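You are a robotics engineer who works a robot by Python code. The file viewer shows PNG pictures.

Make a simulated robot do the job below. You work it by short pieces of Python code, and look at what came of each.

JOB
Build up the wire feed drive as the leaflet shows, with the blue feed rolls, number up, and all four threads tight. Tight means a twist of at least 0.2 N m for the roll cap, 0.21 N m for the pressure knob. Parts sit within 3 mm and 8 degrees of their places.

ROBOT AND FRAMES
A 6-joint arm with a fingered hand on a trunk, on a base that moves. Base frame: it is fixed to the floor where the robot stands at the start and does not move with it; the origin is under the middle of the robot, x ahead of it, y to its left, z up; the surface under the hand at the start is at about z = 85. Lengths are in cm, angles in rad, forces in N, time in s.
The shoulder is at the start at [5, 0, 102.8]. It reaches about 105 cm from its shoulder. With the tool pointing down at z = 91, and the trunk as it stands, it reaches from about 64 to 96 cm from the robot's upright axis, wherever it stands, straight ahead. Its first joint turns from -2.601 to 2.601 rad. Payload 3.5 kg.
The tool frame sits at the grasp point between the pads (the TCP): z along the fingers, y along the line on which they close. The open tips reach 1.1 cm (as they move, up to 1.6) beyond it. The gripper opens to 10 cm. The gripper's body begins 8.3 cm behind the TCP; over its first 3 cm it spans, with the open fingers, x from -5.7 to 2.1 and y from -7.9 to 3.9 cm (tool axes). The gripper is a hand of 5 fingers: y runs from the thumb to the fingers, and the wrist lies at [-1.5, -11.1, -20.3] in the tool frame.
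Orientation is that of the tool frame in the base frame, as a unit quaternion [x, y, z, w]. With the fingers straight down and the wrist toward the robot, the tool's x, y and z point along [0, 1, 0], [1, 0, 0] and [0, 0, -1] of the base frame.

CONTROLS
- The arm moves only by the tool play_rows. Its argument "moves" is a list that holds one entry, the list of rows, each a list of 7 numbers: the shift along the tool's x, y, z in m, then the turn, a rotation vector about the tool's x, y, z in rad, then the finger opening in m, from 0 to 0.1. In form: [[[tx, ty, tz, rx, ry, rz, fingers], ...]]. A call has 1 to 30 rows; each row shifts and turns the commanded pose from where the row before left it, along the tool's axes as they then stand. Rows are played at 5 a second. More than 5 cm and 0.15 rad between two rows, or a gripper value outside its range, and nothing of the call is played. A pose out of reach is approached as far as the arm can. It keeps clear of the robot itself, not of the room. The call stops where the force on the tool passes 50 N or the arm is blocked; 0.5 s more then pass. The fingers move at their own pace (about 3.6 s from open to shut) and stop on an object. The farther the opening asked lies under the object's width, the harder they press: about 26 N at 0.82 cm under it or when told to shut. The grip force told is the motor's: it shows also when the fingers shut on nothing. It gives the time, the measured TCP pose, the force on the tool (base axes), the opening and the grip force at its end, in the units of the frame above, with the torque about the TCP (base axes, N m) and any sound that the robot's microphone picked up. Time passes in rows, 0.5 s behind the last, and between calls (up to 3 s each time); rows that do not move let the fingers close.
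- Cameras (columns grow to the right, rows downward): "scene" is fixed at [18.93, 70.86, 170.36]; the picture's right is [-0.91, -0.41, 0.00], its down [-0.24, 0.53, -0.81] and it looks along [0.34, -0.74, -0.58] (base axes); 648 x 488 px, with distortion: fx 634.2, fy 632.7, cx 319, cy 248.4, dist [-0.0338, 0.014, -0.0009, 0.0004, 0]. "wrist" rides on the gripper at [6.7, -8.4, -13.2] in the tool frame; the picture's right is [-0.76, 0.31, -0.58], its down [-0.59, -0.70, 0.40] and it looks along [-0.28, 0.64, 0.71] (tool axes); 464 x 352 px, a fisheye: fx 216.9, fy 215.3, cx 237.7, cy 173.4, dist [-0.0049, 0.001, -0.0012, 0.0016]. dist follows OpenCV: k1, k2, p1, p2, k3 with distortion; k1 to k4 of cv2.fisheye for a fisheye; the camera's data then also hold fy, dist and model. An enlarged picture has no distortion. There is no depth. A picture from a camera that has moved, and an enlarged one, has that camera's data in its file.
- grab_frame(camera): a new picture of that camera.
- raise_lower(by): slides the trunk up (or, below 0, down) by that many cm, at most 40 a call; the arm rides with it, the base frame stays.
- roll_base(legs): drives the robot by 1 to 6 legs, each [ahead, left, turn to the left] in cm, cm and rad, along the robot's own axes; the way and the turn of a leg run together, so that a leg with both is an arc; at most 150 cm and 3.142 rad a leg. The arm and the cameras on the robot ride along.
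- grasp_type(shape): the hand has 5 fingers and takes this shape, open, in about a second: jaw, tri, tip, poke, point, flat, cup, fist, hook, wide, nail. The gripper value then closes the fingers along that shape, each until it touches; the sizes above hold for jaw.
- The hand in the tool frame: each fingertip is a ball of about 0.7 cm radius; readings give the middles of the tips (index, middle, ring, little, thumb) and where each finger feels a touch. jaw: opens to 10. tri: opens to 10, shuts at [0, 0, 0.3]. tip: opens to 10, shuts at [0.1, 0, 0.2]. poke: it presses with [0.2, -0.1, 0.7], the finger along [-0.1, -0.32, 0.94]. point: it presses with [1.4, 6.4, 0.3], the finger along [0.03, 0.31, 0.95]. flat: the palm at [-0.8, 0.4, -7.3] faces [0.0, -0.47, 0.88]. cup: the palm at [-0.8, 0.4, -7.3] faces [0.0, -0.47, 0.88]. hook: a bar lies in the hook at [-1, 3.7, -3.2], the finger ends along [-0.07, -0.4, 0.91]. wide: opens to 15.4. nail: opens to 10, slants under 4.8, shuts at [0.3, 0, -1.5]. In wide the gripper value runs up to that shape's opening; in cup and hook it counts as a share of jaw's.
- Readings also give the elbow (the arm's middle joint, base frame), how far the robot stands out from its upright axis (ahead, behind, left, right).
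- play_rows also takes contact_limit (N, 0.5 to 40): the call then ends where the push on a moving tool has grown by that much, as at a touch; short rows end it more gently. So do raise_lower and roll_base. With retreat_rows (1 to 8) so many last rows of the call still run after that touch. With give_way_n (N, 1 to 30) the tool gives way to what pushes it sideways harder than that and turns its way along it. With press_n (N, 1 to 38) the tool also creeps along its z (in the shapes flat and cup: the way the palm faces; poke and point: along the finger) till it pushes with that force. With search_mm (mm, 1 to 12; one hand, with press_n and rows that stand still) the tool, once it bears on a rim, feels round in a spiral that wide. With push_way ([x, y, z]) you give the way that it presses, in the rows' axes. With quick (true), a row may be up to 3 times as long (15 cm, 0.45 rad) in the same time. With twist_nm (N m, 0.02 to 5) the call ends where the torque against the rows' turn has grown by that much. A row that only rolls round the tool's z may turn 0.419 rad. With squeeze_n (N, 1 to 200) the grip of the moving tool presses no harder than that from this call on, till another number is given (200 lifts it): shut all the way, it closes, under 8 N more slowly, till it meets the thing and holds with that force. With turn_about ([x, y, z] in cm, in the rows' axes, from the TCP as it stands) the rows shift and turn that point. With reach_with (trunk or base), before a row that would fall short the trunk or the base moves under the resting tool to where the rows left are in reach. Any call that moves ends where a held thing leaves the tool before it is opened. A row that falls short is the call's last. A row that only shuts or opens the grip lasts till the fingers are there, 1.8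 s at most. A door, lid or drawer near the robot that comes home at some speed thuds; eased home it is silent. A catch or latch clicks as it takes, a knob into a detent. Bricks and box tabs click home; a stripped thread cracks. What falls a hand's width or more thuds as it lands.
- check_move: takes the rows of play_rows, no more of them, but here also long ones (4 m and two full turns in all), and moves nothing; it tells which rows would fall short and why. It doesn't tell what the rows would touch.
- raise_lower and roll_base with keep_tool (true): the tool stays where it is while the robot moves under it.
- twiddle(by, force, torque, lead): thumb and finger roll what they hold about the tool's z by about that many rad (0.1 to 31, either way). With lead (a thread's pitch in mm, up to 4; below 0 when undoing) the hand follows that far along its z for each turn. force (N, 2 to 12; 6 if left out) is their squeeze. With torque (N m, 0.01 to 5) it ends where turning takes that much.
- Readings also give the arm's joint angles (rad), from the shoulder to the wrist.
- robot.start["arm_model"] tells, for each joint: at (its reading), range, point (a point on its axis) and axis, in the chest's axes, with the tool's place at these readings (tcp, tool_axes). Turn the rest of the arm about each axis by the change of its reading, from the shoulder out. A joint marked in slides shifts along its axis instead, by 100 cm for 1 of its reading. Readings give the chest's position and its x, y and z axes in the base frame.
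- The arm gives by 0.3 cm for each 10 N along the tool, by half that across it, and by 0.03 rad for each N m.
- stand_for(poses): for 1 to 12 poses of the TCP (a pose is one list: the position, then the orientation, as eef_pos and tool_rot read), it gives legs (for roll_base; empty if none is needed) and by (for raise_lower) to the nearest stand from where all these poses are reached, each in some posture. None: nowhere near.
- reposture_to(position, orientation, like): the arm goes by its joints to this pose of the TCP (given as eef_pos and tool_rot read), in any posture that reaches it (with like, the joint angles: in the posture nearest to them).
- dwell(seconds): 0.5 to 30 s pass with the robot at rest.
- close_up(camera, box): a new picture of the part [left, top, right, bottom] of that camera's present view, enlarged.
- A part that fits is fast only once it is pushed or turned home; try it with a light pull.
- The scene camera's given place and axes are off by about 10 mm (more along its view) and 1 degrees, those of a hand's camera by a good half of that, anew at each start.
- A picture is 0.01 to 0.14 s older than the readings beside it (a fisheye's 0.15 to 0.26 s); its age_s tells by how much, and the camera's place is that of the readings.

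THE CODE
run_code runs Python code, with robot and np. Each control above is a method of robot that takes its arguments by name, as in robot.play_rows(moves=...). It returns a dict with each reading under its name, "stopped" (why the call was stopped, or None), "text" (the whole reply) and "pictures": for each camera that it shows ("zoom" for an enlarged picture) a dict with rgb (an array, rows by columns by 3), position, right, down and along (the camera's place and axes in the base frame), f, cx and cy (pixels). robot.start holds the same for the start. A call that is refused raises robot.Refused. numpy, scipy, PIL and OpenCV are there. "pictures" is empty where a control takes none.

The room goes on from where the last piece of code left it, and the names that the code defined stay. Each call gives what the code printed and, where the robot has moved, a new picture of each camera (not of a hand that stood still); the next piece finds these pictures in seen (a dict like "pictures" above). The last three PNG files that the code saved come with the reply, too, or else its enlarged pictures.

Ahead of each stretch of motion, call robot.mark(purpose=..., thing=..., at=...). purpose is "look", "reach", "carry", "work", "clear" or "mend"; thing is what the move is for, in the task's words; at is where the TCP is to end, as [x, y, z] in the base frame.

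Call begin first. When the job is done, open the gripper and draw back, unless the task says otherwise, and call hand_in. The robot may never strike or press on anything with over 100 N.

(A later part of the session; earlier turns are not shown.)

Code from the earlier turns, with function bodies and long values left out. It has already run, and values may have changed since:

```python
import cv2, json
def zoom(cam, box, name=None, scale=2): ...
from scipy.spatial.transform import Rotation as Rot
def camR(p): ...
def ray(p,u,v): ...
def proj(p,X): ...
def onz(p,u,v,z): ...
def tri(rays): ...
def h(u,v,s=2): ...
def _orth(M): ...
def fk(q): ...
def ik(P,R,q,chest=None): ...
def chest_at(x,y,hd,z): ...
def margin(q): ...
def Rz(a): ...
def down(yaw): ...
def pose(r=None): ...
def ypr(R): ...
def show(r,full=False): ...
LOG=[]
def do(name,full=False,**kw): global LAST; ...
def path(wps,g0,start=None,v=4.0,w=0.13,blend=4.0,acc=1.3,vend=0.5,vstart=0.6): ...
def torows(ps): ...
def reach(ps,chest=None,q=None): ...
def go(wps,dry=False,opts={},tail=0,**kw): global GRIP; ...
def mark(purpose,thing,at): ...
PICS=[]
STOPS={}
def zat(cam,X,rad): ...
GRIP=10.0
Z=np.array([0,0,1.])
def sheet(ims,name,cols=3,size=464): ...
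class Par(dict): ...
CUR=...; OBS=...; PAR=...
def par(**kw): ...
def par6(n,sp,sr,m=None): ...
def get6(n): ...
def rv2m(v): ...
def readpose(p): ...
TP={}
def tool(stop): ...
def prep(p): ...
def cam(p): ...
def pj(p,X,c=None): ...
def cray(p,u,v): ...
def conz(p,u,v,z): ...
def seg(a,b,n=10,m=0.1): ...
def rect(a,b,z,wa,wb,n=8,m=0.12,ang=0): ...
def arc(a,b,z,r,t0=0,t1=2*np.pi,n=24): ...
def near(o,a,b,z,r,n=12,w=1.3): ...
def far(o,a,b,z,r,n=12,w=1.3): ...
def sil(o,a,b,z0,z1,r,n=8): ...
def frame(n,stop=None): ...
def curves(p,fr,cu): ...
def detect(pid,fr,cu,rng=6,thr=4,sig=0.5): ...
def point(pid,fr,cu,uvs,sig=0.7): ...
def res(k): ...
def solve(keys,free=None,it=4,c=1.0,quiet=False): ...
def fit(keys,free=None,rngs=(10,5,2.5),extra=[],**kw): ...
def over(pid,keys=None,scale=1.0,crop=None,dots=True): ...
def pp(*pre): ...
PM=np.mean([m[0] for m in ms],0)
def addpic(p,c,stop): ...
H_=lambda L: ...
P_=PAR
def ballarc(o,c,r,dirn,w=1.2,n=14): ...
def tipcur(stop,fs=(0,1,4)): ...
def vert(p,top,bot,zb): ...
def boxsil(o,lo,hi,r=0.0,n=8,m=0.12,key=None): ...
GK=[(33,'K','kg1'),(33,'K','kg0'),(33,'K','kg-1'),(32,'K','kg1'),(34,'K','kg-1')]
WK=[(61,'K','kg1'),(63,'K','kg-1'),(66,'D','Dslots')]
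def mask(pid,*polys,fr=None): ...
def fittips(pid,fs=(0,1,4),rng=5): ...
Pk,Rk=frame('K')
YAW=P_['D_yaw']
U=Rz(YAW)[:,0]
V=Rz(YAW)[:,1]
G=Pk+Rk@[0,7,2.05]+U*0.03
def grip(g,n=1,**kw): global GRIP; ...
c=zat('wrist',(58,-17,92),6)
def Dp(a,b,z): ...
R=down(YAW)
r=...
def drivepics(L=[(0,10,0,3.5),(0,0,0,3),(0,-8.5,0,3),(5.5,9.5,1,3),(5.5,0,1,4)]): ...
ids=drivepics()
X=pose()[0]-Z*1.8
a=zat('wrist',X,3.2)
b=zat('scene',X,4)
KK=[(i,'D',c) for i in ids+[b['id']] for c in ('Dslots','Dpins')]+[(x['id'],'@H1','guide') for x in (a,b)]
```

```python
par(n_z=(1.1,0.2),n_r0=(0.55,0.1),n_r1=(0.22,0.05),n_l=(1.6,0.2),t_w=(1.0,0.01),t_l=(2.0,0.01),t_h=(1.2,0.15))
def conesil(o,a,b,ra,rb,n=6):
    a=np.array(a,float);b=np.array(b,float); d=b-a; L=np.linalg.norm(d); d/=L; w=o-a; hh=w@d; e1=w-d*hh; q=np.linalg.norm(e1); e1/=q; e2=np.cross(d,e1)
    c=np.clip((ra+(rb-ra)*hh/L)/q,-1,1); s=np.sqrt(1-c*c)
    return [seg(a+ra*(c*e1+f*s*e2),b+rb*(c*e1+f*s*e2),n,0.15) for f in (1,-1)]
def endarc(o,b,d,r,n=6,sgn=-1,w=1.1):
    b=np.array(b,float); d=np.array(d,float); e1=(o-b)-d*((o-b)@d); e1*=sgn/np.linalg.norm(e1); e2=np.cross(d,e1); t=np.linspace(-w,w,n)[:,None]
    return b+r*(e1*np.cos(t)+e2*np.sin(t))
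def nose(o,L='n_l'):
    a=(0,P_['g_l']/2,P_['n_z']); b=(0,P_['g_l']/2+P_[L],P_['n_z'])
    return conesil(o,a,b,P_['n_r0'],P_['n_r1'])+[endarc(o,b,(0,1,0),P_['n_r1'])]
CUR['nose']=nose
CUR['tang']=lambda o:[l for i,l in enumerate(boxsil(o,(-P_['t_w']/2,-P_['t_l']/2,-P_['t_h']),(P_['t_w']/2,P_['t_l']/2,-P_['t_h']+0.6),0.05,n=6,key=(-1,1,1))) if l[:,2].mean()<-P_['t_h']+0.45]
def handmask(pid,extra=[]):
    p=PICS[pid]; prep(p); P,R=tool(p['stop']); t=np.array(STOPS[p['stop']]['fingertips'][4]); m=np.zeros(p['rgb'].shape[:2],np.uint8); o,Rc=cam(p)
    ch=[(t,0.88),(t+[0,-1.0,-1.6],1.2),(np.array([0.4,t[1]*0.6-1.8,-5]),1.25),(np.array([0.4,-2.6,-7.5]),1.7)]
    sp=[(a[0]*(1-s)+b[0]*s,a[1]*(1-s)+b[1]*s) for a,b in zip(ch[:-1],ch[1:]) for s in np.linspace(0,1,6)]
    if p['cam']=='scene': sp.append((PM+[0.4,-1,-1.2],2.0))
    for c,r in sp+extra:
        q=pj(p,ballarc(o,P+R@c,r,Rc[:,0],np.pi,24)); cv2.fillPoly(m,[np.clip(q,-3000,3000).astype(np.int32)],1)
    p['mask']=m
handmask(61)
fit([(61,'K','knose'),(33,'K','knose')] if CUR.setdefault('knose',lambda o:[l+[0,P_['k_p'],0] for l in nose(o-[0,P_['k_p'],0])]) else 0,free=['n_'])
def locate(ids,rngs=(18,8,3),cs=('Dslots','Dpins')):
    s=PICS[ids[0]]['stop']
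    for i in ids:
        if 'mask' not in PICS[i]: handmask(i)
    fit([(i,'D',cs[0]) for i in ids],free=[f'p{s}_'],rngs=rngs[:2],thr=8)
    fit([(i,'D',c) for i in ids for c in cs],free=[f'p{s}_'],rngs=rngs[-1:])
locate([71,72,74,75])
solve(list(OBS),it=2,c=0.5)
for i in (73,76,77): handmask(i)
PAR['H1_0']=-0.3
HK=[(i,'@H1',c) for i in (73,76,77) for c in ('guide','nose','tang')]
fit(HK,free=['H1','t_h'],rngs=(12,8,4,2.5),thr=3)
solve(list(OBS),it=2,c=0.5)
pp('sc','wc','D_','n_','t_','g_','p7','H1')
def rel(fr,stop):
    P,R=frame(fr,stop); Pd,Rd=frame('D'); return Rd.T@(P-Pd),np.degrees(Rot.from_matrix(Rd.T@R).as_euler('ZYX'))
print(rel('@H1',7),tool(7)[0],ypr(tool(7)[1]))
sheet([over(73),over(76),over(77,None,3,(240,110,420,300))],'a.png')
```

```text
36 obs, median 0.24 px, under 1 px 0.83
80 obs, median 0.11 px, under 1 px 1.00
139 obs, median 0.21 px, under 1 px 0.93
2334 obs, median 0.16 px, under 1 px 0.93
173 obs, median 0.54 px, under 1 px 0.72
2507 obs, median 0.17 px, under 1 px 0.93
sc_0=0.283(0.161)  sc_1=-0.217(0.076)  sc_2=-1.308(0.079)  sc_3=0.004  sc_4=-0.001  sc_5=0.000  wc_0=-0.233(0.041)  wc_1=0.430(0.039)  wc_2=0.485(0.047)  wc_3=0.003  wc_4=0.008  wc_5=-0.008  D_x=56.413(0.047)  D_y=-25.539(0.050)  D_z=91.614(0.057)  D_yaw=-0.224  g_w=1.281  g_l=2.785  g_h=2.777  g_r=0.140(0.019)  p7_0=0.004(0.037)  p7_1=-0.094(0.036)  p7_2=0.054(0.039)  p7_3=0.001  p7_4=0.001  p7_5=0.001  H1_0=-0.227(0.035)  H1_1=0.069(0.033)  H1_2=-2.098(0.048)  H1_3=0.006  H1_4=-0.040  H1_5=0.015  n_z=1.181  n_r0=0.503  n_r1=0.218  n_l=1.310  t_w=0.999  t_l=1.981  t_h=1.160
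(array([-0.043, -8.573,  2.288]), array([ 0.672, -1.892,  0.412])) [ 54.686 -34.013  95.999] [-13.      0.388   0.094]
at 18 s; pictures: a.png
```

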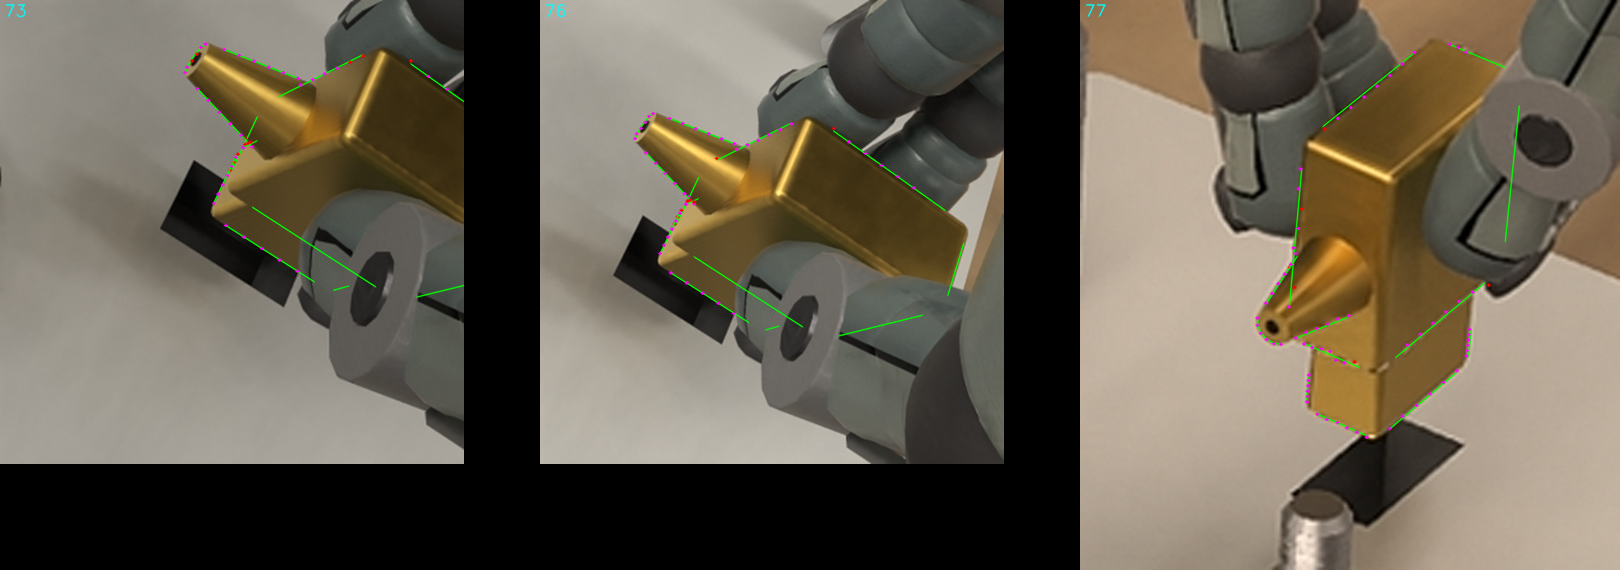

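```python
def tool_for(fr,stop,a,b,z,yaw=0):
    Pt,Rt=tool(stop); Po,Ro=frame(fr,stop); Q=frame('D')[1]@Rz(yaw)@Ro.T
    return Dp(a,b,z)+Q@(Pt-Po),Q@Rt
A=tool_for('@H1',7,0,-8.5,1.6); B=tool_for('@H1',7,0,-8.5,-0.1)
mark('carry','brass wire guide',B[0])
r=go([(*A,0,0.3),(*B,0,0.25)],start=tool(7),vstart=0.2,vend=0.15,blend=0.2,opts=dict(contact_limit=5),tail=2)
print(r['fingertips'])
def check(H,cs,X,rad=3.2,drive=[(0,10,0,3.5),(0,0,0,3),(5.5,9.5,1,3),(5.5,0,1,4)],init=None,rngs=(10,5,2.5),sp=0.15,sr=0.05):
    s=len(LOG); ids=drivepics(drive); locate(ids)
    a=zat('wrist',X,rad); b=zat('scene',X,4); handmask(a['id']); handmask(b['id'])
    par6(H,sp,sr,get6(init) if isinstance(init,str) else init)
    fit([(x['id'],'@'+H,c) for x in (a,b) for c in cs],free=[H+'_'],rngs=rngs,thr=3)
    print('stop',s,'pics',ids,a['id'],b['id'],'tool',tool(s)[0],ypr(tool(s)[1]),'\n held',get6(H),'rel',*rel('@'+H,s))
    sheet([over(a['id']),over(b['id'],None,2.5,(224,150,424,336))],'a.png'); return s
s=check('H2',('guide','nose'),Dp(0,-8.5,1.2),init='H1')
```

```text
13 rows; least joint margins [1.939 0.6   0.099 2.611 0.775 2.588]
t 20.4 P [ 54.86 -33.87  93.54] ypr [-13.656   1.551  -0.675] F [1.2, -1.4, 1.8] T [-0.03, -0.01, 0.02] w 0.36 gf 19.9 stop None
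    {'mean force': [0.93, -2.01, 0.35], 'touch': [[0.88, 0.3, 0.25], [-0.81, 0.34, 0.37], None, None, [0.2, -1.02, 0.12]], "joints allow a turn about the tool's z of": [2.094, -0.698]}
   miss [ 0.046  0.085 -0.062] [-0.491 -0.624  0.045]
[[0.83, 0.61, 0.16], [-0.83, 0.71, 0.37], [-2.32, -1.84, -5.51], [-3.27, -1.74, -6.31], [0.09, -1.52, 0.17]]
86 obs, median 0.16 px, under 1 px 1.00
167 obs, median 0.20 px, under 1 px 0.96
84 obs, median 0.44 px, under 1 px 0.76
stop 8 pics [78, 79, 80, 81] 82 83 tool [ 54.823 -33.874  93.682] [-13.542   1.675  -0.448] 
 held [-0.264  0.072 -2.026  0.022 -0.045  0.023] rel [-0.023 -8.421  0.051] [ 0.612 -0.935  0.776]
at 20 s; pictures: scene, wrist, a.png
```

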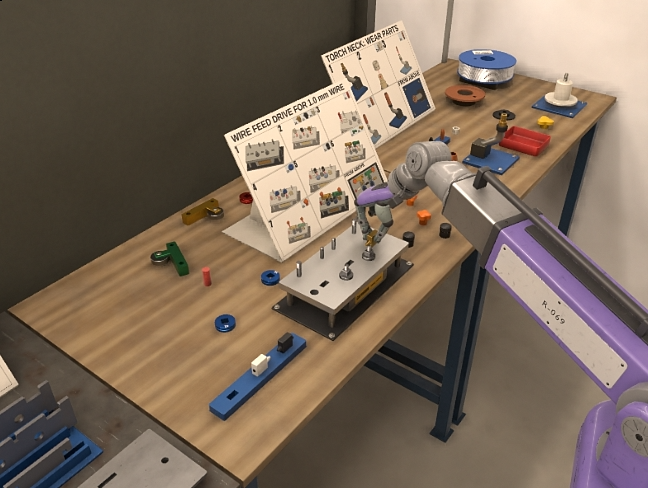

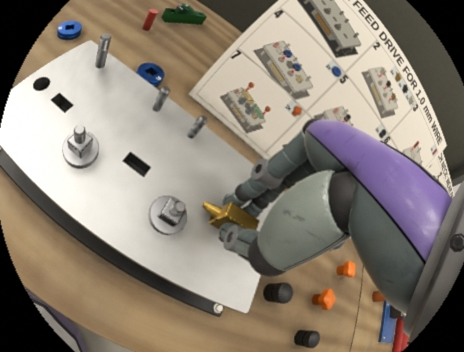

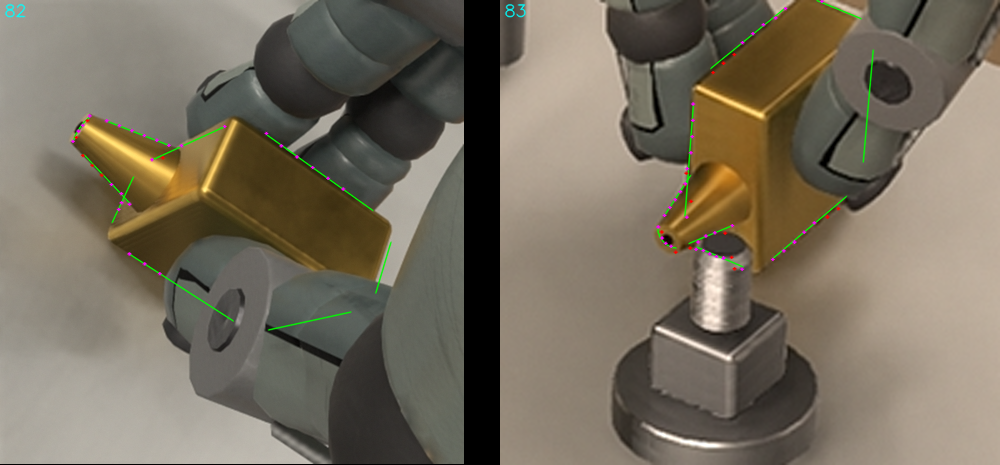

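```python
mark('work','brass wire guide',B[0]-Z*0.2)
r=grip(0,5,press_n=12); print(r['fingertips'])
s=check('H3',('guide','nose'),Dp(0,-8.5,1.2),init='H2')
```

```text
t 21.6 P [ 54.77 -33.86  93.46] ypr [-13.652   1.5    -0.424] F [1.6, -2.6, 11.4] T [0.02, 0.02, 0.06] w 0.44 gf 20.1 stop None
    {'mean force': [1.22, -3.4, 7.06], 'touch': [[0.88, 0.34, 0.18], [-0.81, 0.38, 0.37], None, None, [0.06, -1.05, 0.15]], "joints allow a turn about the tool's z of": [2.094, -0.698]}
[[0.83, 0.61, 0.16], [-0.83, 0.71, 0.37], [-2.32, -1.84, -5.51], [-3.27, -1.74, -6.31], [0.09, -1.52, 0.17]]
87 obs, median 0.18 px, under 1 px 1.00
168 obs, median 0.19 px, under 1 px 0.95
84 obs, median 0.40 px, under 1 px 0.73
stop 9 pics [84, 85, 86, 87] 88 89 tool [ 54.833 -33.932  93.547] [-13.556   1.636  -0.398] 
 held [-0.296  0.118 -1.948  0.052 -0.027  0.029] rel [-0.027 -8.425 -0.006] [0.884 0.018 2.602]
at 22 s; pictures: scene, wrist, a.png
```

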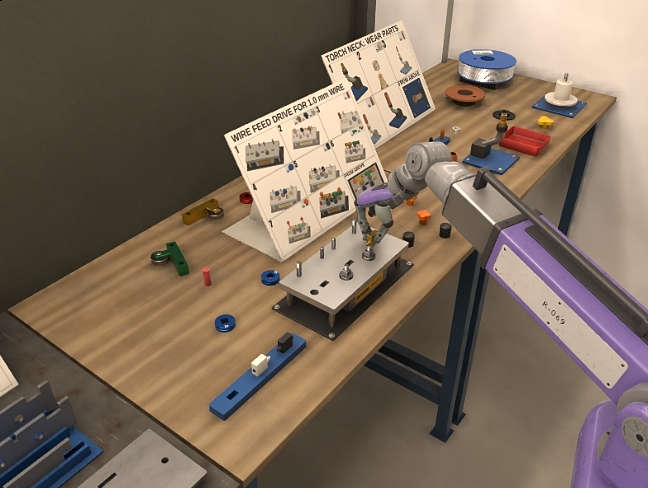

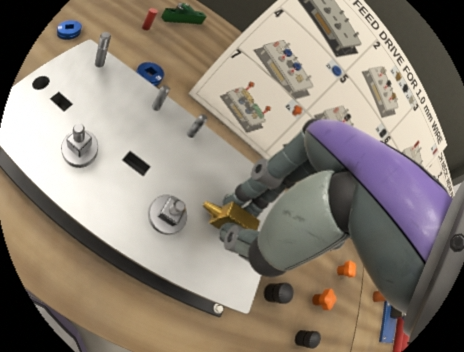

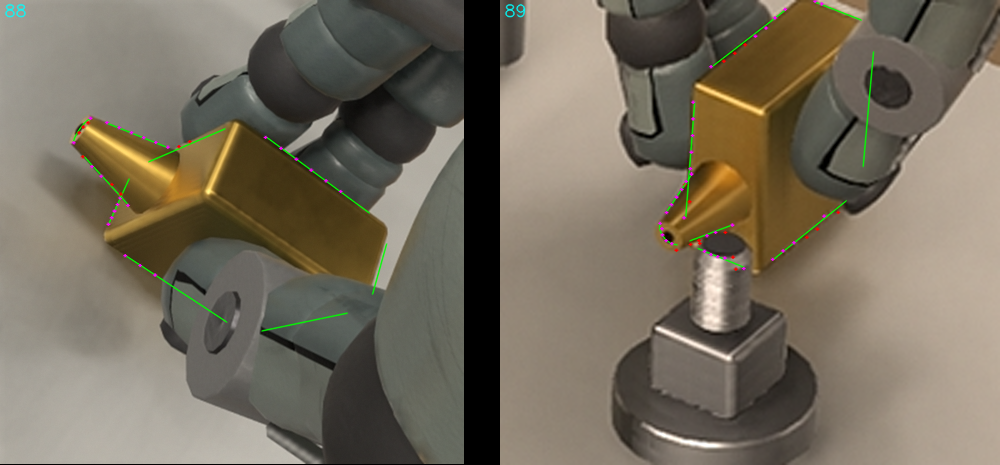

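```python
def nudge(d,n=3,tail=3,g=None,rot=(0,0,0),**kw):
    global GRIP
    R=pose()[1]; g=GRIP if g is None else g; GRIP=g
    row=[float(x) for x in np.r_[R.T@np.array(d,float)/100/n,R.T@np.array(rot,float)/n,g/100]]
    return do('play_rows',moves=[[row]*n+[[0,0,0,0,0,0,g/100]]*tail],**kw)
r=nudge(Z*0.62-V*0.05)
s=check('H4',('guide','nose'),Dp(0,-8.5,1.2),init='H2')
```

```text
t 22.9 P [ 54.82 -33.91  93.65] ypr [-13.651   1.68   -0.283] F [1.6, -0.3, -2.3] T [-0.02, -0.04, 0.03] w 0.41 gf 20.2 stop None
    {'mean force': [2.0, -0.99, -1.77], 'touch': [[0.93, 0.3, 0.21], [-0.83, 0.34, 0.39], None, None, [0.09, -1.03, 0.19]], "joints allow a turn about the tool's z of": [2.094, -0.698]}
85 obs, median 0.17 px, under 1 px 1.00
166 obs, median 0.19 px, under 1 px 0.95
84 obs, median 0.49 px, under 1 px 0.77
stop 10 pics [90, 91, 92, 93] 94 95 tool [ 54.794 -33.934  93.643] [-13.479   1.677  -0.34 ] 
 held [-0.241  0.127 -2.026  0.044 -0.056  0.026] rel [-0.014 -8.427  0.01 ] [ 0.771 -1.567  2.118]
at 23 s; pictures: scene, wrist, a.png
```

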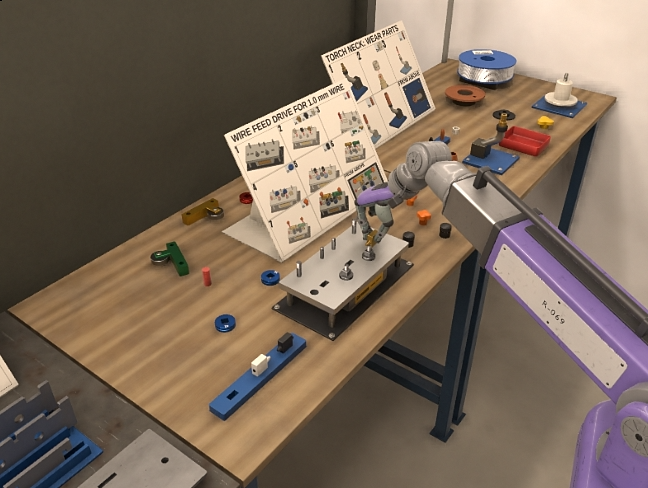

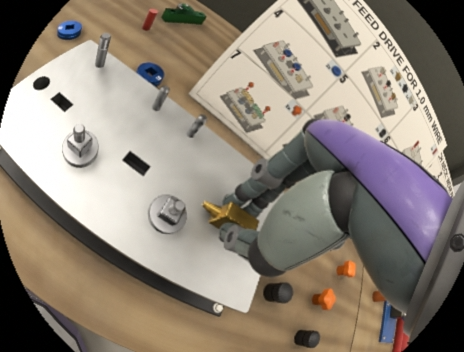

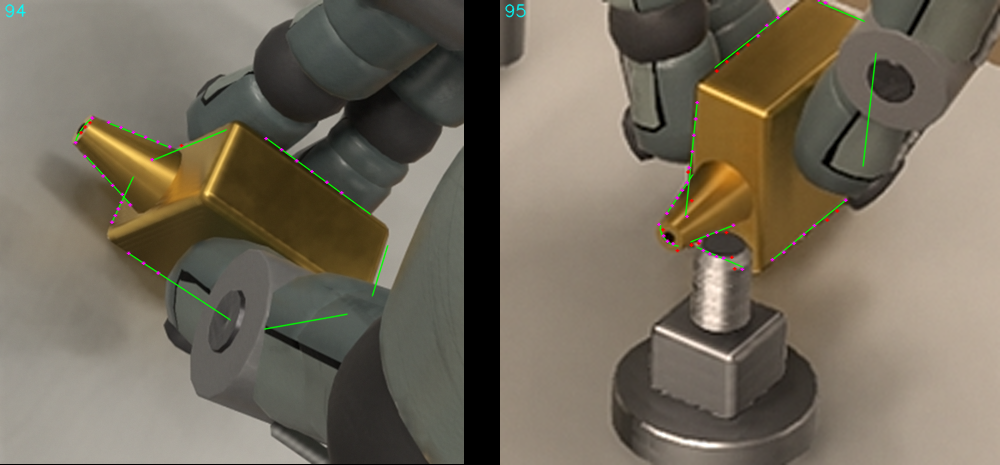

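```python
mark('clear','brass wire guide',tool(10)[0]+Z*5)
r=grip(2.9)
Pk,Rk=frame('K'); R=down(YAW); G=Pk+Rk@[0.22,-7,2.05]
mark('reach','black wire guide',G)
T0=tool(10)
r=go([(T0[0]+Z*5,R,3.0),(G+Z*9.5,R,3.0),(G+Z*2,R,3.0),(G,R,2.4,1.2)],start=T0,blend=3)
a=zat('wrist',G-Z*0.7,3); b=zat('wrist',G+V*7-Z*0.7,3); c=zat('scene',Dp(0,-8.5,1.2),4); s=len(LOG)
for x in (a,b): handmask(x['id'])
fit([(a['id'],'K','kg-1'),(b['id'],'K','kg0')],free=[f'p{s}_'],rngs=(14,7,3),thr=2.5)
print(s,tool(s)[0]-G,ypr(tool(s)[1]))
def placed(n,pid,cs,a,b,z=0,yaw=0,rngs=(5,2.5),sz=0.03):
    par6(n,np.array([0.1,0.1,sz]),0.04,np.r_[Dp(a,b,z),0,0,YAW+yaw]); fit([(i,n,c) for i in np.atleast_1d(pid) for c in cs],free=[n+'_'],rngs=rngs,thr=3); print(n,*rel(n,None))
placed('Pbr',c['id'],('guide','nose'),0,-8.5)
sheet([over(a['id']),over(b['id']),over(c['id'],None,2.5,(224,150,424,336))],'a.png')
```

```text
t 24.7 P [ 54.73 -33.94  93.49] ypr [-13.653   1.751  -0.373] F [0.0, -0.4, 0.0] T [0.01, 0.0, 0.0] w 3.12 gf 0.0 stop None
    {'mean force': [0.47, -0.22, -0.37], "joints allow a turn about the tool's z of": [2.094, -0.698]}
15 rows; least joint margins [1.945 0.531 0.03  2.62  0.757 2.597]
t 28.2 P [59.89 -2.75 88.76] ypr [-13.235   0.09    0.071] F [-0.4, -0.1, -0.1] T [0.01, -0.02, 0.02] w 2.52 gf 0.1 stop None
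    {"joints allow a turn about the tool's z of": [1.745, -1.222]}
   miss [ 0.094  0.003 -0.015] [ 0.09   0.071 -0.41 ]
61 obs, median 0.34 px, under 1 px 0.72
12 [0.094 0.028 0.039] [-13.225   0.466  -0.179]
66 obs, median 0.20 px, under 1 px 0.86
Pbr [-0.055 -8.477 -0.002] [-0.145  0.957  0.228]
at 28 s; pictures: scene, wrist, a.png
```

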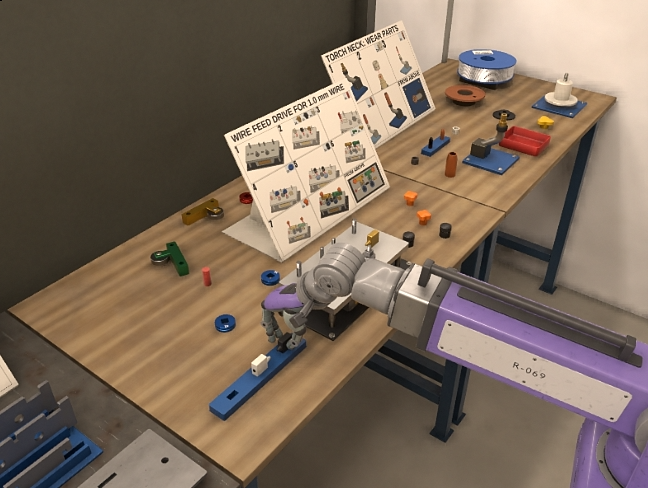

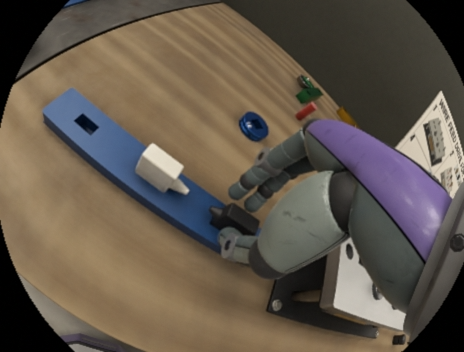

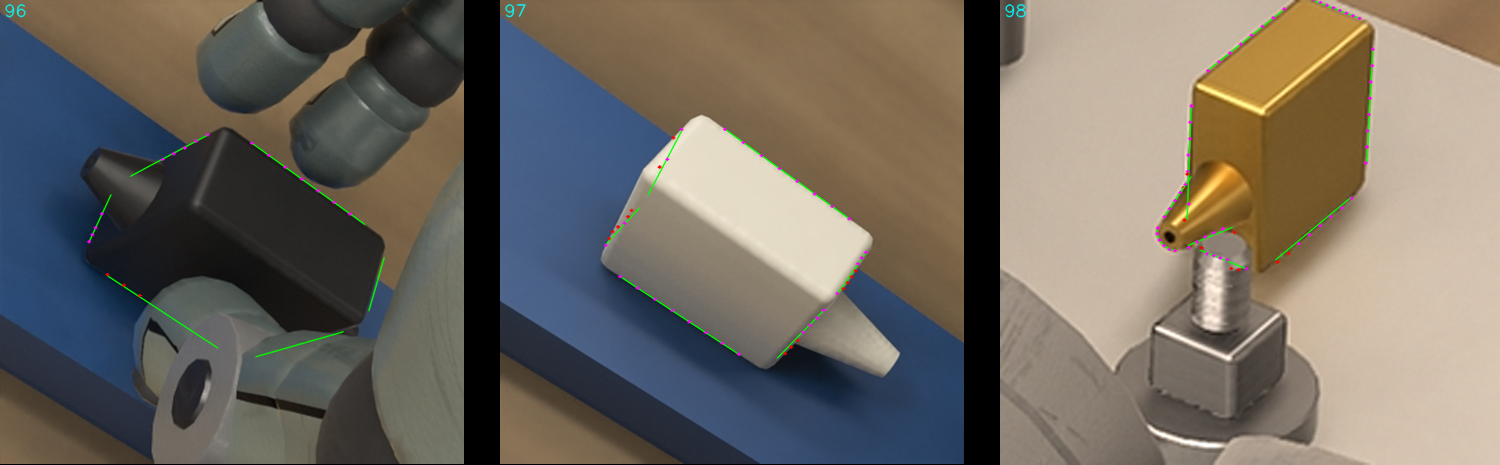

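```python
OBS.pop((97,'K','kg0'))
par(n_l2=(0.8,0.2)); CUR['nose2']=lambda o:nose(o,'n_l2'); CUR['knose2']=lambda o:[l-[0,P_['k_p'],0] for l in nose(o+[0,P_['k_p'],0],'n_l2')]
fit([(96,'K','knose2'),(34,'K','knose2')],free=['n_l2'],thr=2.5); pp('n_l2')
for X,rad in [((73.9,-5,86),3.5),((84.3,-14.8,87),4)]: print(zat('wrist',X,rad)['id'])
T0=tool(12)
r=grip(0,squeeze_n=20); print(r['fingertips'])
assert r['grip_force']>10 and r.get('touch')
mark('carry','black wire guide',Dp(0.25,0,2.05))
r=go([(T0[0]+Z*2,T0[1],0,0.7),(G+Z*11,R,0),(Dp(0.25,0,8.6),R,0),(Dp(0.25,0,4.1),R,0)],start=T0,vstart=0.3,blend=3)
print(r['fingertips'])
s=check('H5',('guide','nose2','tang'),pose()[0]-Z*1.6,init=[-0.25,0,-2.08,0,0,0],sp=0.2,sr=0.06,drive=[(0,10,0,3.5),(5.5,9.5,1,3),(5.5,2,1,3),(0,0,0,2.5)],rngs=(14,8,4,2.5))
```

```text
36 obs, median 0.24 px, under 1 px 0.89
n_l2=0.806
99
100
t 31.1 P [59.87 -2.75 88.79] ypr [-13.235   0.18    0.142] F [-0.8, 1.0, -0.6] T [0.0, 0.0, -0.01] w 0.7 gf 19.4 stop None
    {'mean force': [0.02, 0.21, 0.09], 'touch': [[0.8, 0.34, 0.15], [-0.8, 0.5, 0.21], None, None, [0.0, -0.84, 0.27]], "joints allow a turn about the tool's z of": [1.745, -1.222]}
[[0.76, 0.9, 0.31], [-0.83, 0.91, 0.23], [-2.29, -2.07, -5.37], [-3.23, -1.86, -6.19], [0.04, -1.26, 0.27]]
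15 rows; least joint margins [2.083 0.505 0.033 2.695 0.745 2.732]
t 34.6 P [ 56.76 -25.88  95.63] ypr [-12.663  -0.376   0.286] F [0.7, 0.1, -0.9] T [0.0, -0.04, -0.01] w 0.65 gf 20.0 stop None
    {'touch': [[0.76, 0.36, 0.23], [-1.04, 0.39, 0.34], None, None, [0.06, -0.95, 0.36]], "joints allow a turn about the tool's z of": [2.094, -0.698]}
   miss [ 0.103 -0.286 -0.084] [ 0.196 -0.43   0.162]
[[0.78, 0.86, 0.24], [-0.98, 0.85, 0.27], [-2.24, -1.88, -5.49], [-3.23, -1.86, -6.19], [0.04, -1.26, 0.27]]
66 obs, median 0.19 px, under 1 px 1.00
103 obs, median 0.28 px, under 1 px 0.90
115 obs, median 0.33 px, under 1 px 0.84
stop 14 pics [101, 102, 103, 104] 105 106 tool [ 56.656 -25.789  95.734] [-12.609  -0.226   0.195] 
 held [-0.179 -0.156 -2.021 -0.007 -0.014  0.02 ] rel [ 0.122 -0.339  2.097] [ 1.349 -1.039 -0.199]
at 35 s; pictures: scene, wrist, a.png
```

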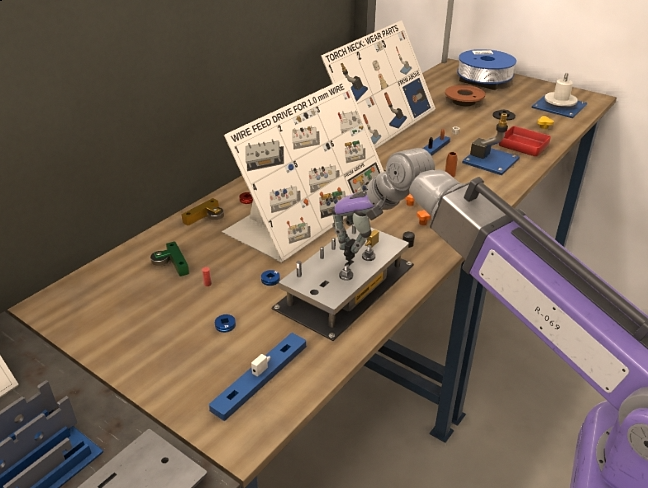

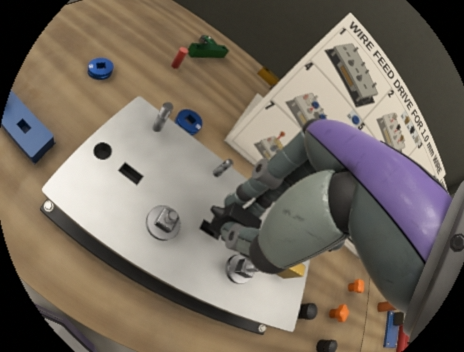

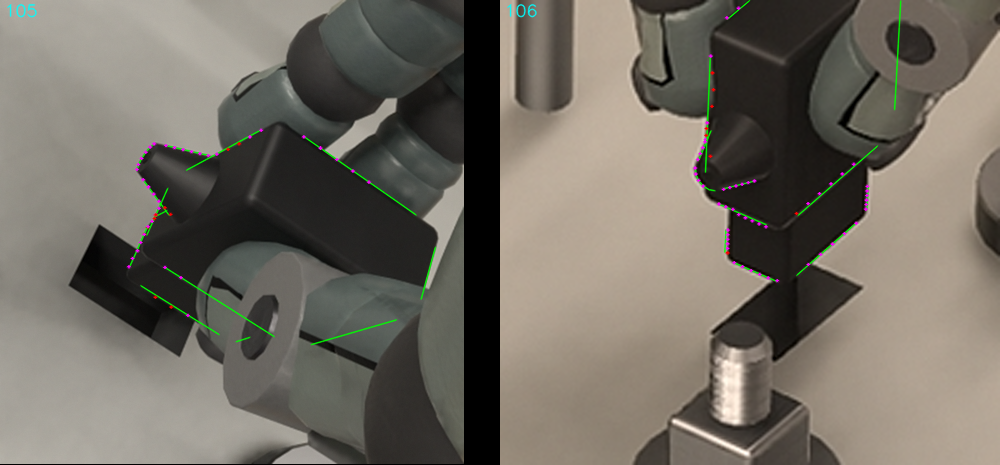

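```python
A=tool_for('@H5',14,0,0,1.5); B=tool_for('@H5',14,0,0,-0.1)
mark('carry','black wire guide',B[0])
r=go([(*A,0,0.25),(*B,0,0.25)],start=tool(14),vstart=0.2,vend=0.15,blend=0.2,opts=dict(contact_limit=4),tail=2)
DM=[(0,10,0,3.5),(5.5,9.5,1,3),(5.5,2,1,3)]
s=check('H6',('guide','nose2'),pose()[0]-Z*0.9,init='H5',drive=DM)
```

```text
13 rows; least joint margins [2.079 0.597 0.068 2.686 0.817 2.723]
t 37.6 P [ 56.75 -25.34  93.55] ypr [-13.967   0.683   0.243] F [1.3, -0.4, 0.3] T [0.02, -0.01, 0.0] w 0.64 gf 19.9 stop stopped in row 13: the force on the tool changed by as much as was asked; the commanded pose now lies on the row's line, as far along as the tool got
    {'mean force': [-0.08, -0.74, 3.17], 'touch': [[0.77, 0.4, 0.18], [-1.01, 0.42, 0.24], None, None, [0.08, -0.86, 0.35]], "joints allow a turn about the tool's z of": [2.094, -0.873], 'stopped in row 13': "the force on the tool changed by as much as was asked; the commanded pose now lies on the row's line, as far along as the tool got"}
   miss [0.101 0.111 0.017] [-0.159 -0.098 -0.01 ]
48 obs, median 0.12 px, under 1 px 1.00
82 obs, median 0.22 px, under 1 px 0.90
83 obs, median 0.26 px, under 1 px 0.82
stop 15 pics [107, 108, 109] 110 111 tool [ 56.666 -25.365  93.683] [-14.089   0.623  -0.051] 
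 held [-0.176 -0.187 -2.06  -0.002 -0.008  0.026] rel [0.006 0.041 0.012] [ 0.226  0.154 -0.158]
at 38 s; pictures: scene, wrist, a.png
```

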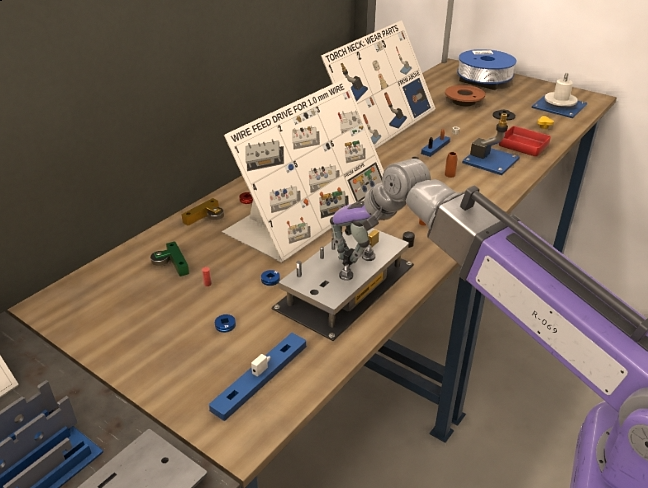

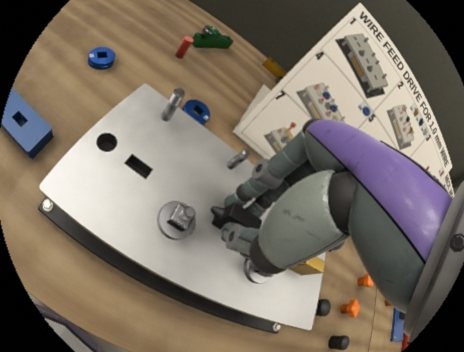

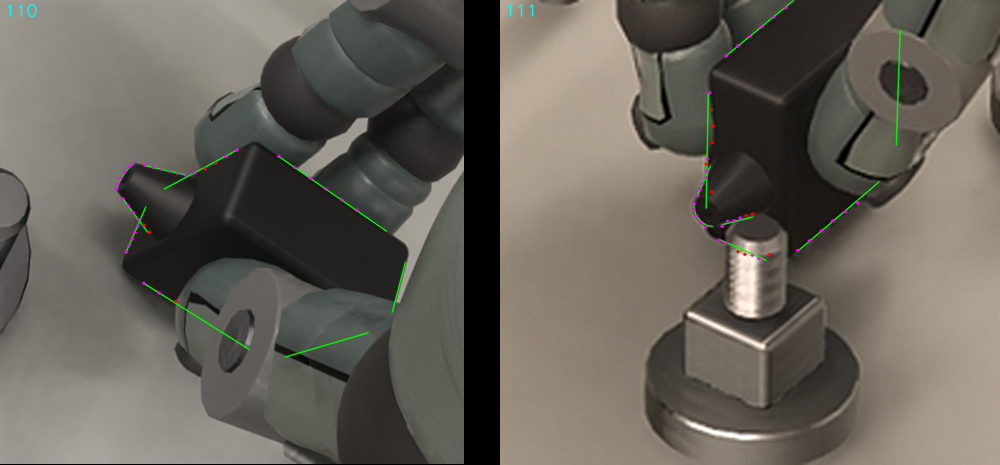

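```python
mark('work','black wire guide',B[0]-Z*0.1)
r=grip(0,5,press_n=12)
r=nudge(Z*0.7)
s=check('H7',('guide','nose2'),pose()[0]-Z*0.9,init='H6',drive=DM)
```

```text
t 38.8 P [ 56.74 -25.39  93.5 ] ypr [-13.968   0.341   0.121] F [2.0, -0.1, 11.2] T [0.04, 0.01, -0.01] w 0.66 gf 20.5 stop None
    {'mean force': [0.77, -0.44, 9.77], 'touch': [[0.74, 0.44, 0.16], [-1.09, 0.37, 0.27], None, None, [-0.11, -0.96, 0.36]], "joints allow a turn about the tool's z of": [2.094, -0.873]}
t 40.1 P [ 56.72 -25.53  93.64] ypr [-13.968   0.592   0.172] F [0.2, -1.3, -1.2] T [-0.01, -0.02, -0.08] w 0.65 gf 19.8 stop None
    {'mean force': [0.8, -0.27, -0.8], 'touch': [[0.81, 0.39, 0.22], [-1.03, 0.41, 0.26], None, None, [-0.11, -0.91, 0.28]], "joints allow a turn about the tool's z of": [2.094, -0.873]}
48 obs, median 0.11 px, under 1 px 1.00
83 obs, median 0.18 px, under 1 px 0.93
81 obs, median 0.26 px, under 1 px 0.79
stop 17 pics [112, 113, 114] 115 116 tool [ 56.63  -25.408  93.758] [-14.024   0.621   0.073] 
 held [-0.212 -0.189 -2.015 -0.006 -0.022  0.024] rel [-0.054 -0.006  0.131] [ 0.159 -0.617 -0.29 ]
at 40 s; pictures: scene, wrist, a.png
```

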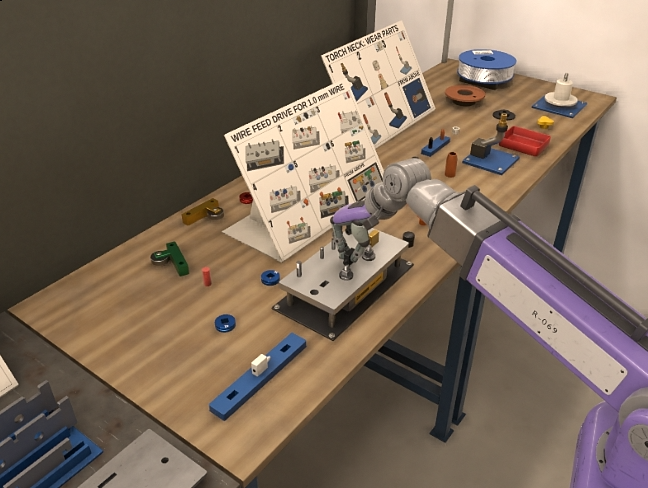

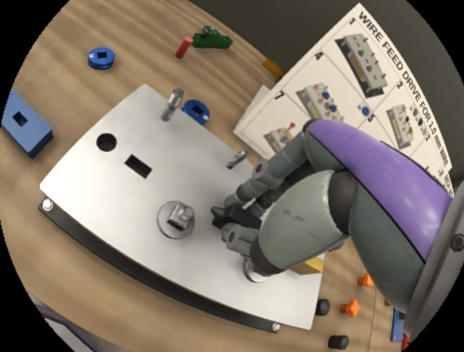

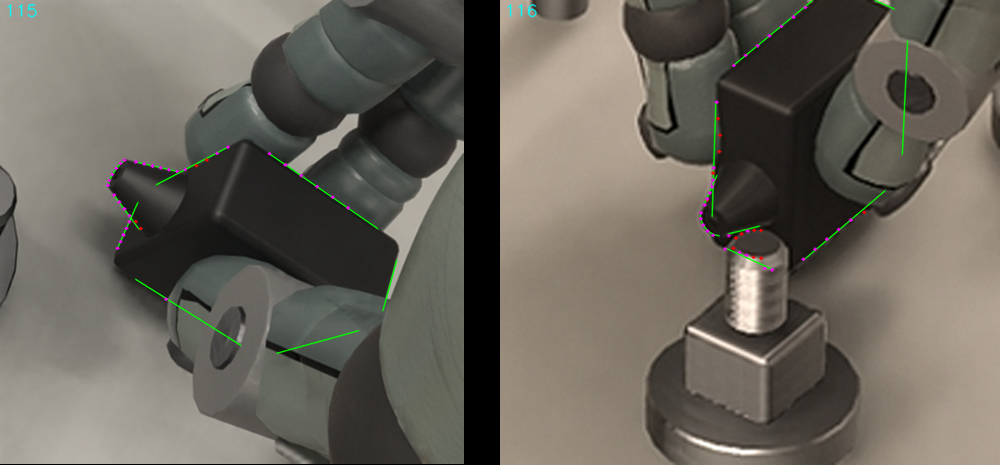

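```python
r=grip(0,7,press_n=22,squeeze_n=26)
s=check('H8',('guide','nose2'),pose()[0]-Z*0.9,init='H6',drive=DM)
r=nudge(Z*1.15,n=4)
s=check('H9',('guide','nose2'),pose()[0]-Z*0.9,init='H8',drive=DM)
```

```text
t 42.0 P [ 56.67 -25.27  93.43] ypr [-13.968   0.181   0.141] F [1.6, -0.4, 21.4] T [-0.09, 0.01, -0.03] w 0.28 gf 26.1 stop None
    {'mean force': [2.01, -1.63, 16.99], 'touch': [[1.06, 0.48, 0.17], [-0.96, 0.67, 0.28], None, None, [-0.11, -0.89, 0.14]], "joints allow a turn about the tool's z of": [2.094, -0.873]}
48 obs, median 0.13 px, under 1 px 1.00
82 obs, median 0.23 px, under 1 px 0.93
70 obs, median 0.64 px, under 1 px 0.67
stop 18 pics [117, 118, 119] 120 121 tool [ 56.582 -25.309  93.43 ] [-14.018   0.284  -0.049] 
 held [-0.074 -0.229 -2.098  0.056  0.078  0.068] rel [ 0.025  0.033 -0.281] [2.83  4.505 3.505]
t 43.5 P [ 56.68 -25.37  93.49] ypr [-13.968   0.663   0.082] F [-0.7, -1.5, -1.0] T [-0.05, 0.01, -0.04] w 0.2 gf 26.1 stop None
    {'mean force': [-1.06, -1.54, -1.43], 'touch': [[1.06, 0.57, 0.17], [-0.88, 0.6, 0.35], None, None, [-0.15, -0.77, 0.21]], "joints allow a turn about the tool's z of": [2.094, -0.873]}
48 obs, median 0.13 px, under 1 px 1.00
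85 obs, median 0.22 px, under 1 px 0.92
77 obs, median 0.19 px, under 1 px 0.79
stop 19 pics [122, 123, 124] 125 126 tool [ 56.594 -25.396  93.626] [-14.058   0.679  -0.016] 
 held [-0.082 -0.18  -1.946  0.02   0.002  0.062] rel [0.036 0.002 0.067] [2.304 0.721 1.157]
at 44 s; pictures: scene, wrist, a.png
```

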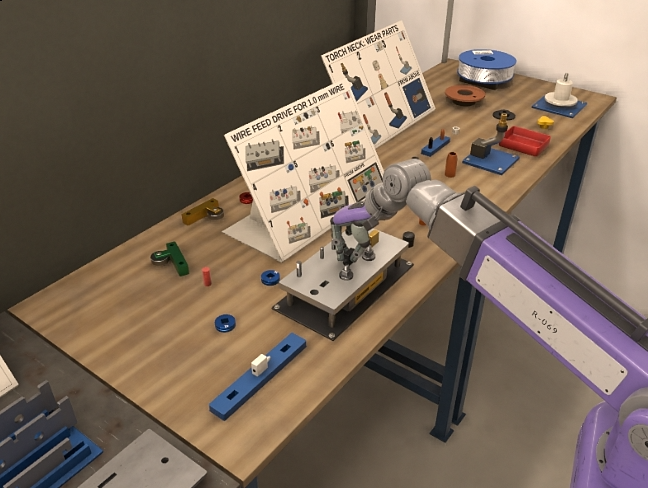

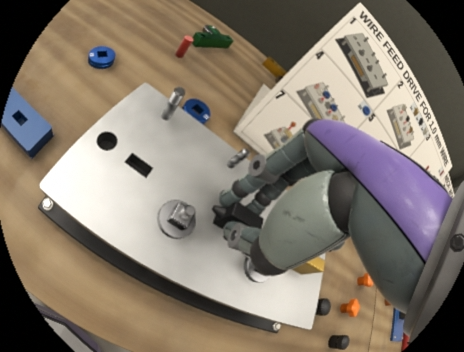

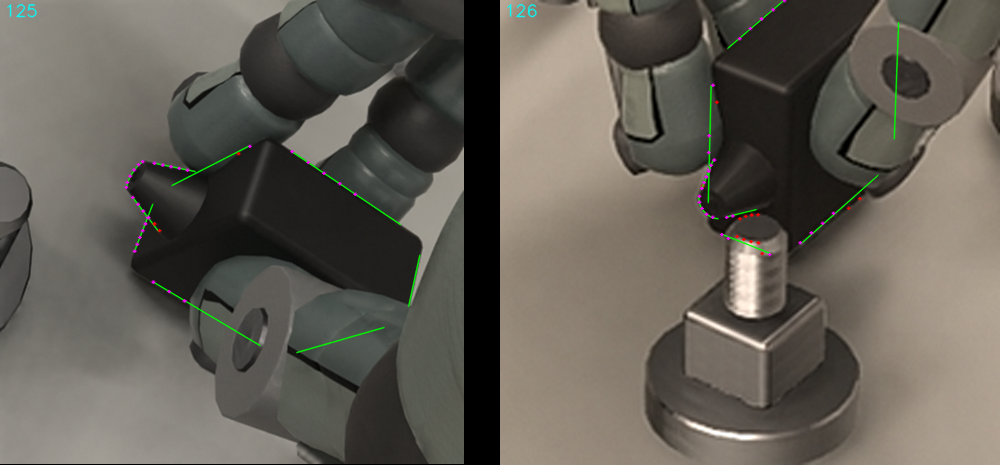

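```python
T0=tool(19)
mark('clear','black wire guide',T0[0]+Z*5)
r=grip(2.7)
Pk,Rk=frame('K'); R=down(YAW); G=Pk+Rk@[0.2,-0.03,2.05]
mark('reach','white wire guide',G)
r=go([(T0[0]+Z*5,R,3.0),(G+Z*9.5,R,3.0),(G+Z*2,R,3.0),(G,R,2.4,1.2)],start=T0,blend=3)
a=zat('wrist',G-Z*0.7,3); c=zat('scene',Dp(0,0,1.2),4); s=len(LOG)
handmask(a['id'])
fit([(a['id'],'K','kg0')],free=[f'p{s}_'],rngs=(14,7,3),thr=2.5)
print(s,tool(s)[0]-G,ypr(tool(s)[1]))
placed('Pbk',c['id'],('guide','nose2'),0,0)
sheet([over(a['id']),over(c['id'],None,2.5,(224,150,424,336))],'a.png')
```

```text
t 45.1 P [ 56.7  -25.32  93.52] ypr [-13.968   0.592   0.172] F [0.1, 0.0, 0.4] T [0.03, 0.02, 0.02] w 3.01 gf 0.0 stop None
    {'mean force': [-0.14, -0.25, -0.3], "joints allow a turn about the tool's z of": [2.094, -0.873]}
15 rows; least joint margins [2.092 0.534 0.047 2.647 0.767 2.64 ]
t 48.6 P [61.37  4.07 88.95] ypr [-12.502  -0.054   0.25 ] F [-1.4, 0.9, 0.4] T [-0.02, -0.02, 0.0] w 2.31 gf 0.1 stop None
    {'touch': [None, None, None, None, [0.09, -0.6, 0.21]], "joints allow a turn about the tool's z of": [1.745, -1.396]}
   miss [0.046 0.023 0.175] [ 0.232 -0.108  0.323]
26 obs, median 0.10 px, under 1 px 1.00
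21 [ 0.011 -0.085 -0.045] [-12.672  -0.336   0.364]
65 obs, median 0.15 px, under 1 px 0.85
Pbk [ 0.012 -0.021  0.006] [1.426 0.136 0.342]
at 49 s; pictures: scene, wrist, a.png
```

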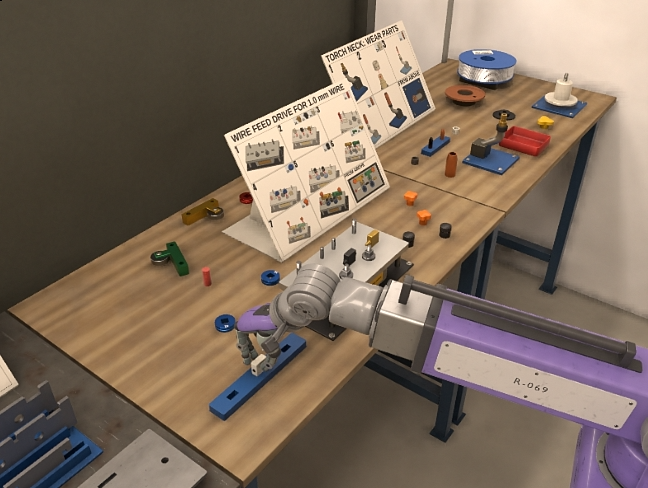

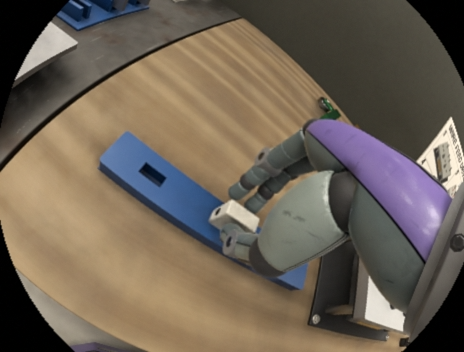

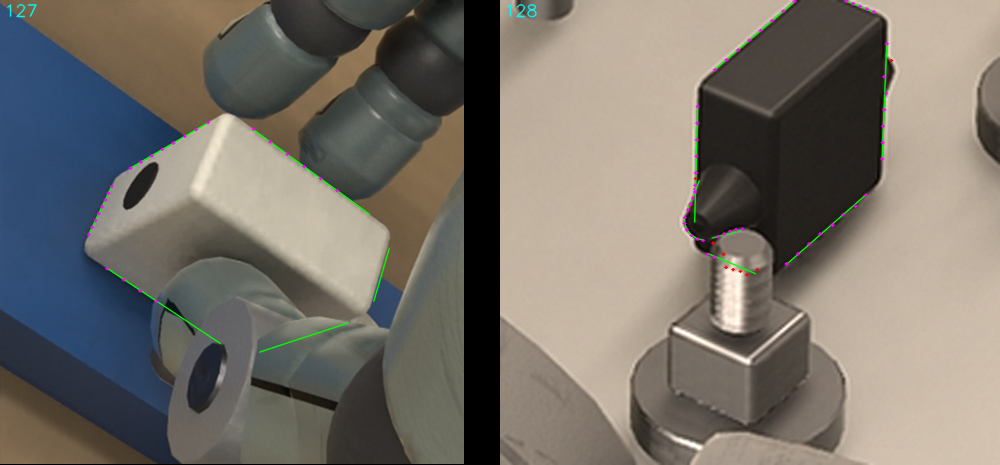

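```python
print(r['fingertips'])
T0=tool(21)
r=grip(0,squeeze_n=16); print(r['fingertips'])
assert r['grip_force']>10 and r.get('touch')
mark('carry','white wire guide',Dp(0.2,8.5,2.05))
r=go([(T0[0]+Z*2,T0[1],0,0.7),(G+Z*10.5,R,0),(Dp(0.2,8.5,8),R,0),(Dp(0.2,8.5,4.1),R,0)],start=T0,vstart=0.3,blend=3)
print(r['fingertips'])
DL=[(0,10.5,0,3.2),(5.5,9.5,1,3),(-2,4,1,3),(-5,13,0,3),(6,13,0,3)]
ids=drivepics(DL); sheet([over(i,[(i,'D',c) for c in ('Dslots','Dpins','Dcol')]) for i in ids],'a.png'); print(ids)
```

```text
[[0.74, 1.83, 0.38], [-0.89, 1.65, 0.13], [-2.27, -1.76, -4.22], [-3.34, -1.59, -5.08], [0.1, -1.31, 0.1]]
t 50.5 P [61.37  4.09 88.94] ypr [-12.502  -0.054   0.25 ] F [-2.7, -0.4, 0.9] T [0.05, 0.0, 0.03] w 1.18 gf 16.2 stop None
    {'mean force': [-0.42, -0.04, 0.06], 'touch': [[0.82, 0.67, 0.33], [-1.01, 0.64, 0.32], None, None, [0.04, -0.51, 0.19]], "joints allow a turn about the tool's z of": [1.745, -1.396]}
[[0.78, 1.14, 0.34], [-1.01, 1.17, 0.3], [-2.29, -1.87, -4.78], [-3.15, -1.74, -5.76], [-0.06, -1.12, 0.24]]
14 rows; least joint margins [2.245 0.516 0.046 2.655 0.747 2.646]
t 54.0 P [ 58.5  -17.18  95.88] ypr [-13.075   0.304  -0.198] F [-0.3, 0.4, -0.1] T [0.03, -0.02, -0.01] w 1.18 gf 16.0 stop None
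    {'touch': [[0.88, 0.75, 0.33], [-0.85, 0.66, 0.3], None, None, [-0.02, -0.63, 0.2]], "joints allow a turn about the tool's z of": [1.92, -0.873]}
   miss [0.005 0.115 0.166] [-0.125  0.34  -0.25 ]
[[0.94, 1.18, 0.37], [-1.01, 1.17, 0.3], [-2.25, -1.95, -5.38], [-3.26, -1.66, -6.33], [-0.06, -1.12, 0.24]]
[129, 130, 131, 132, 133]
at 54 s; pictures: scene, wrist, a.png
```

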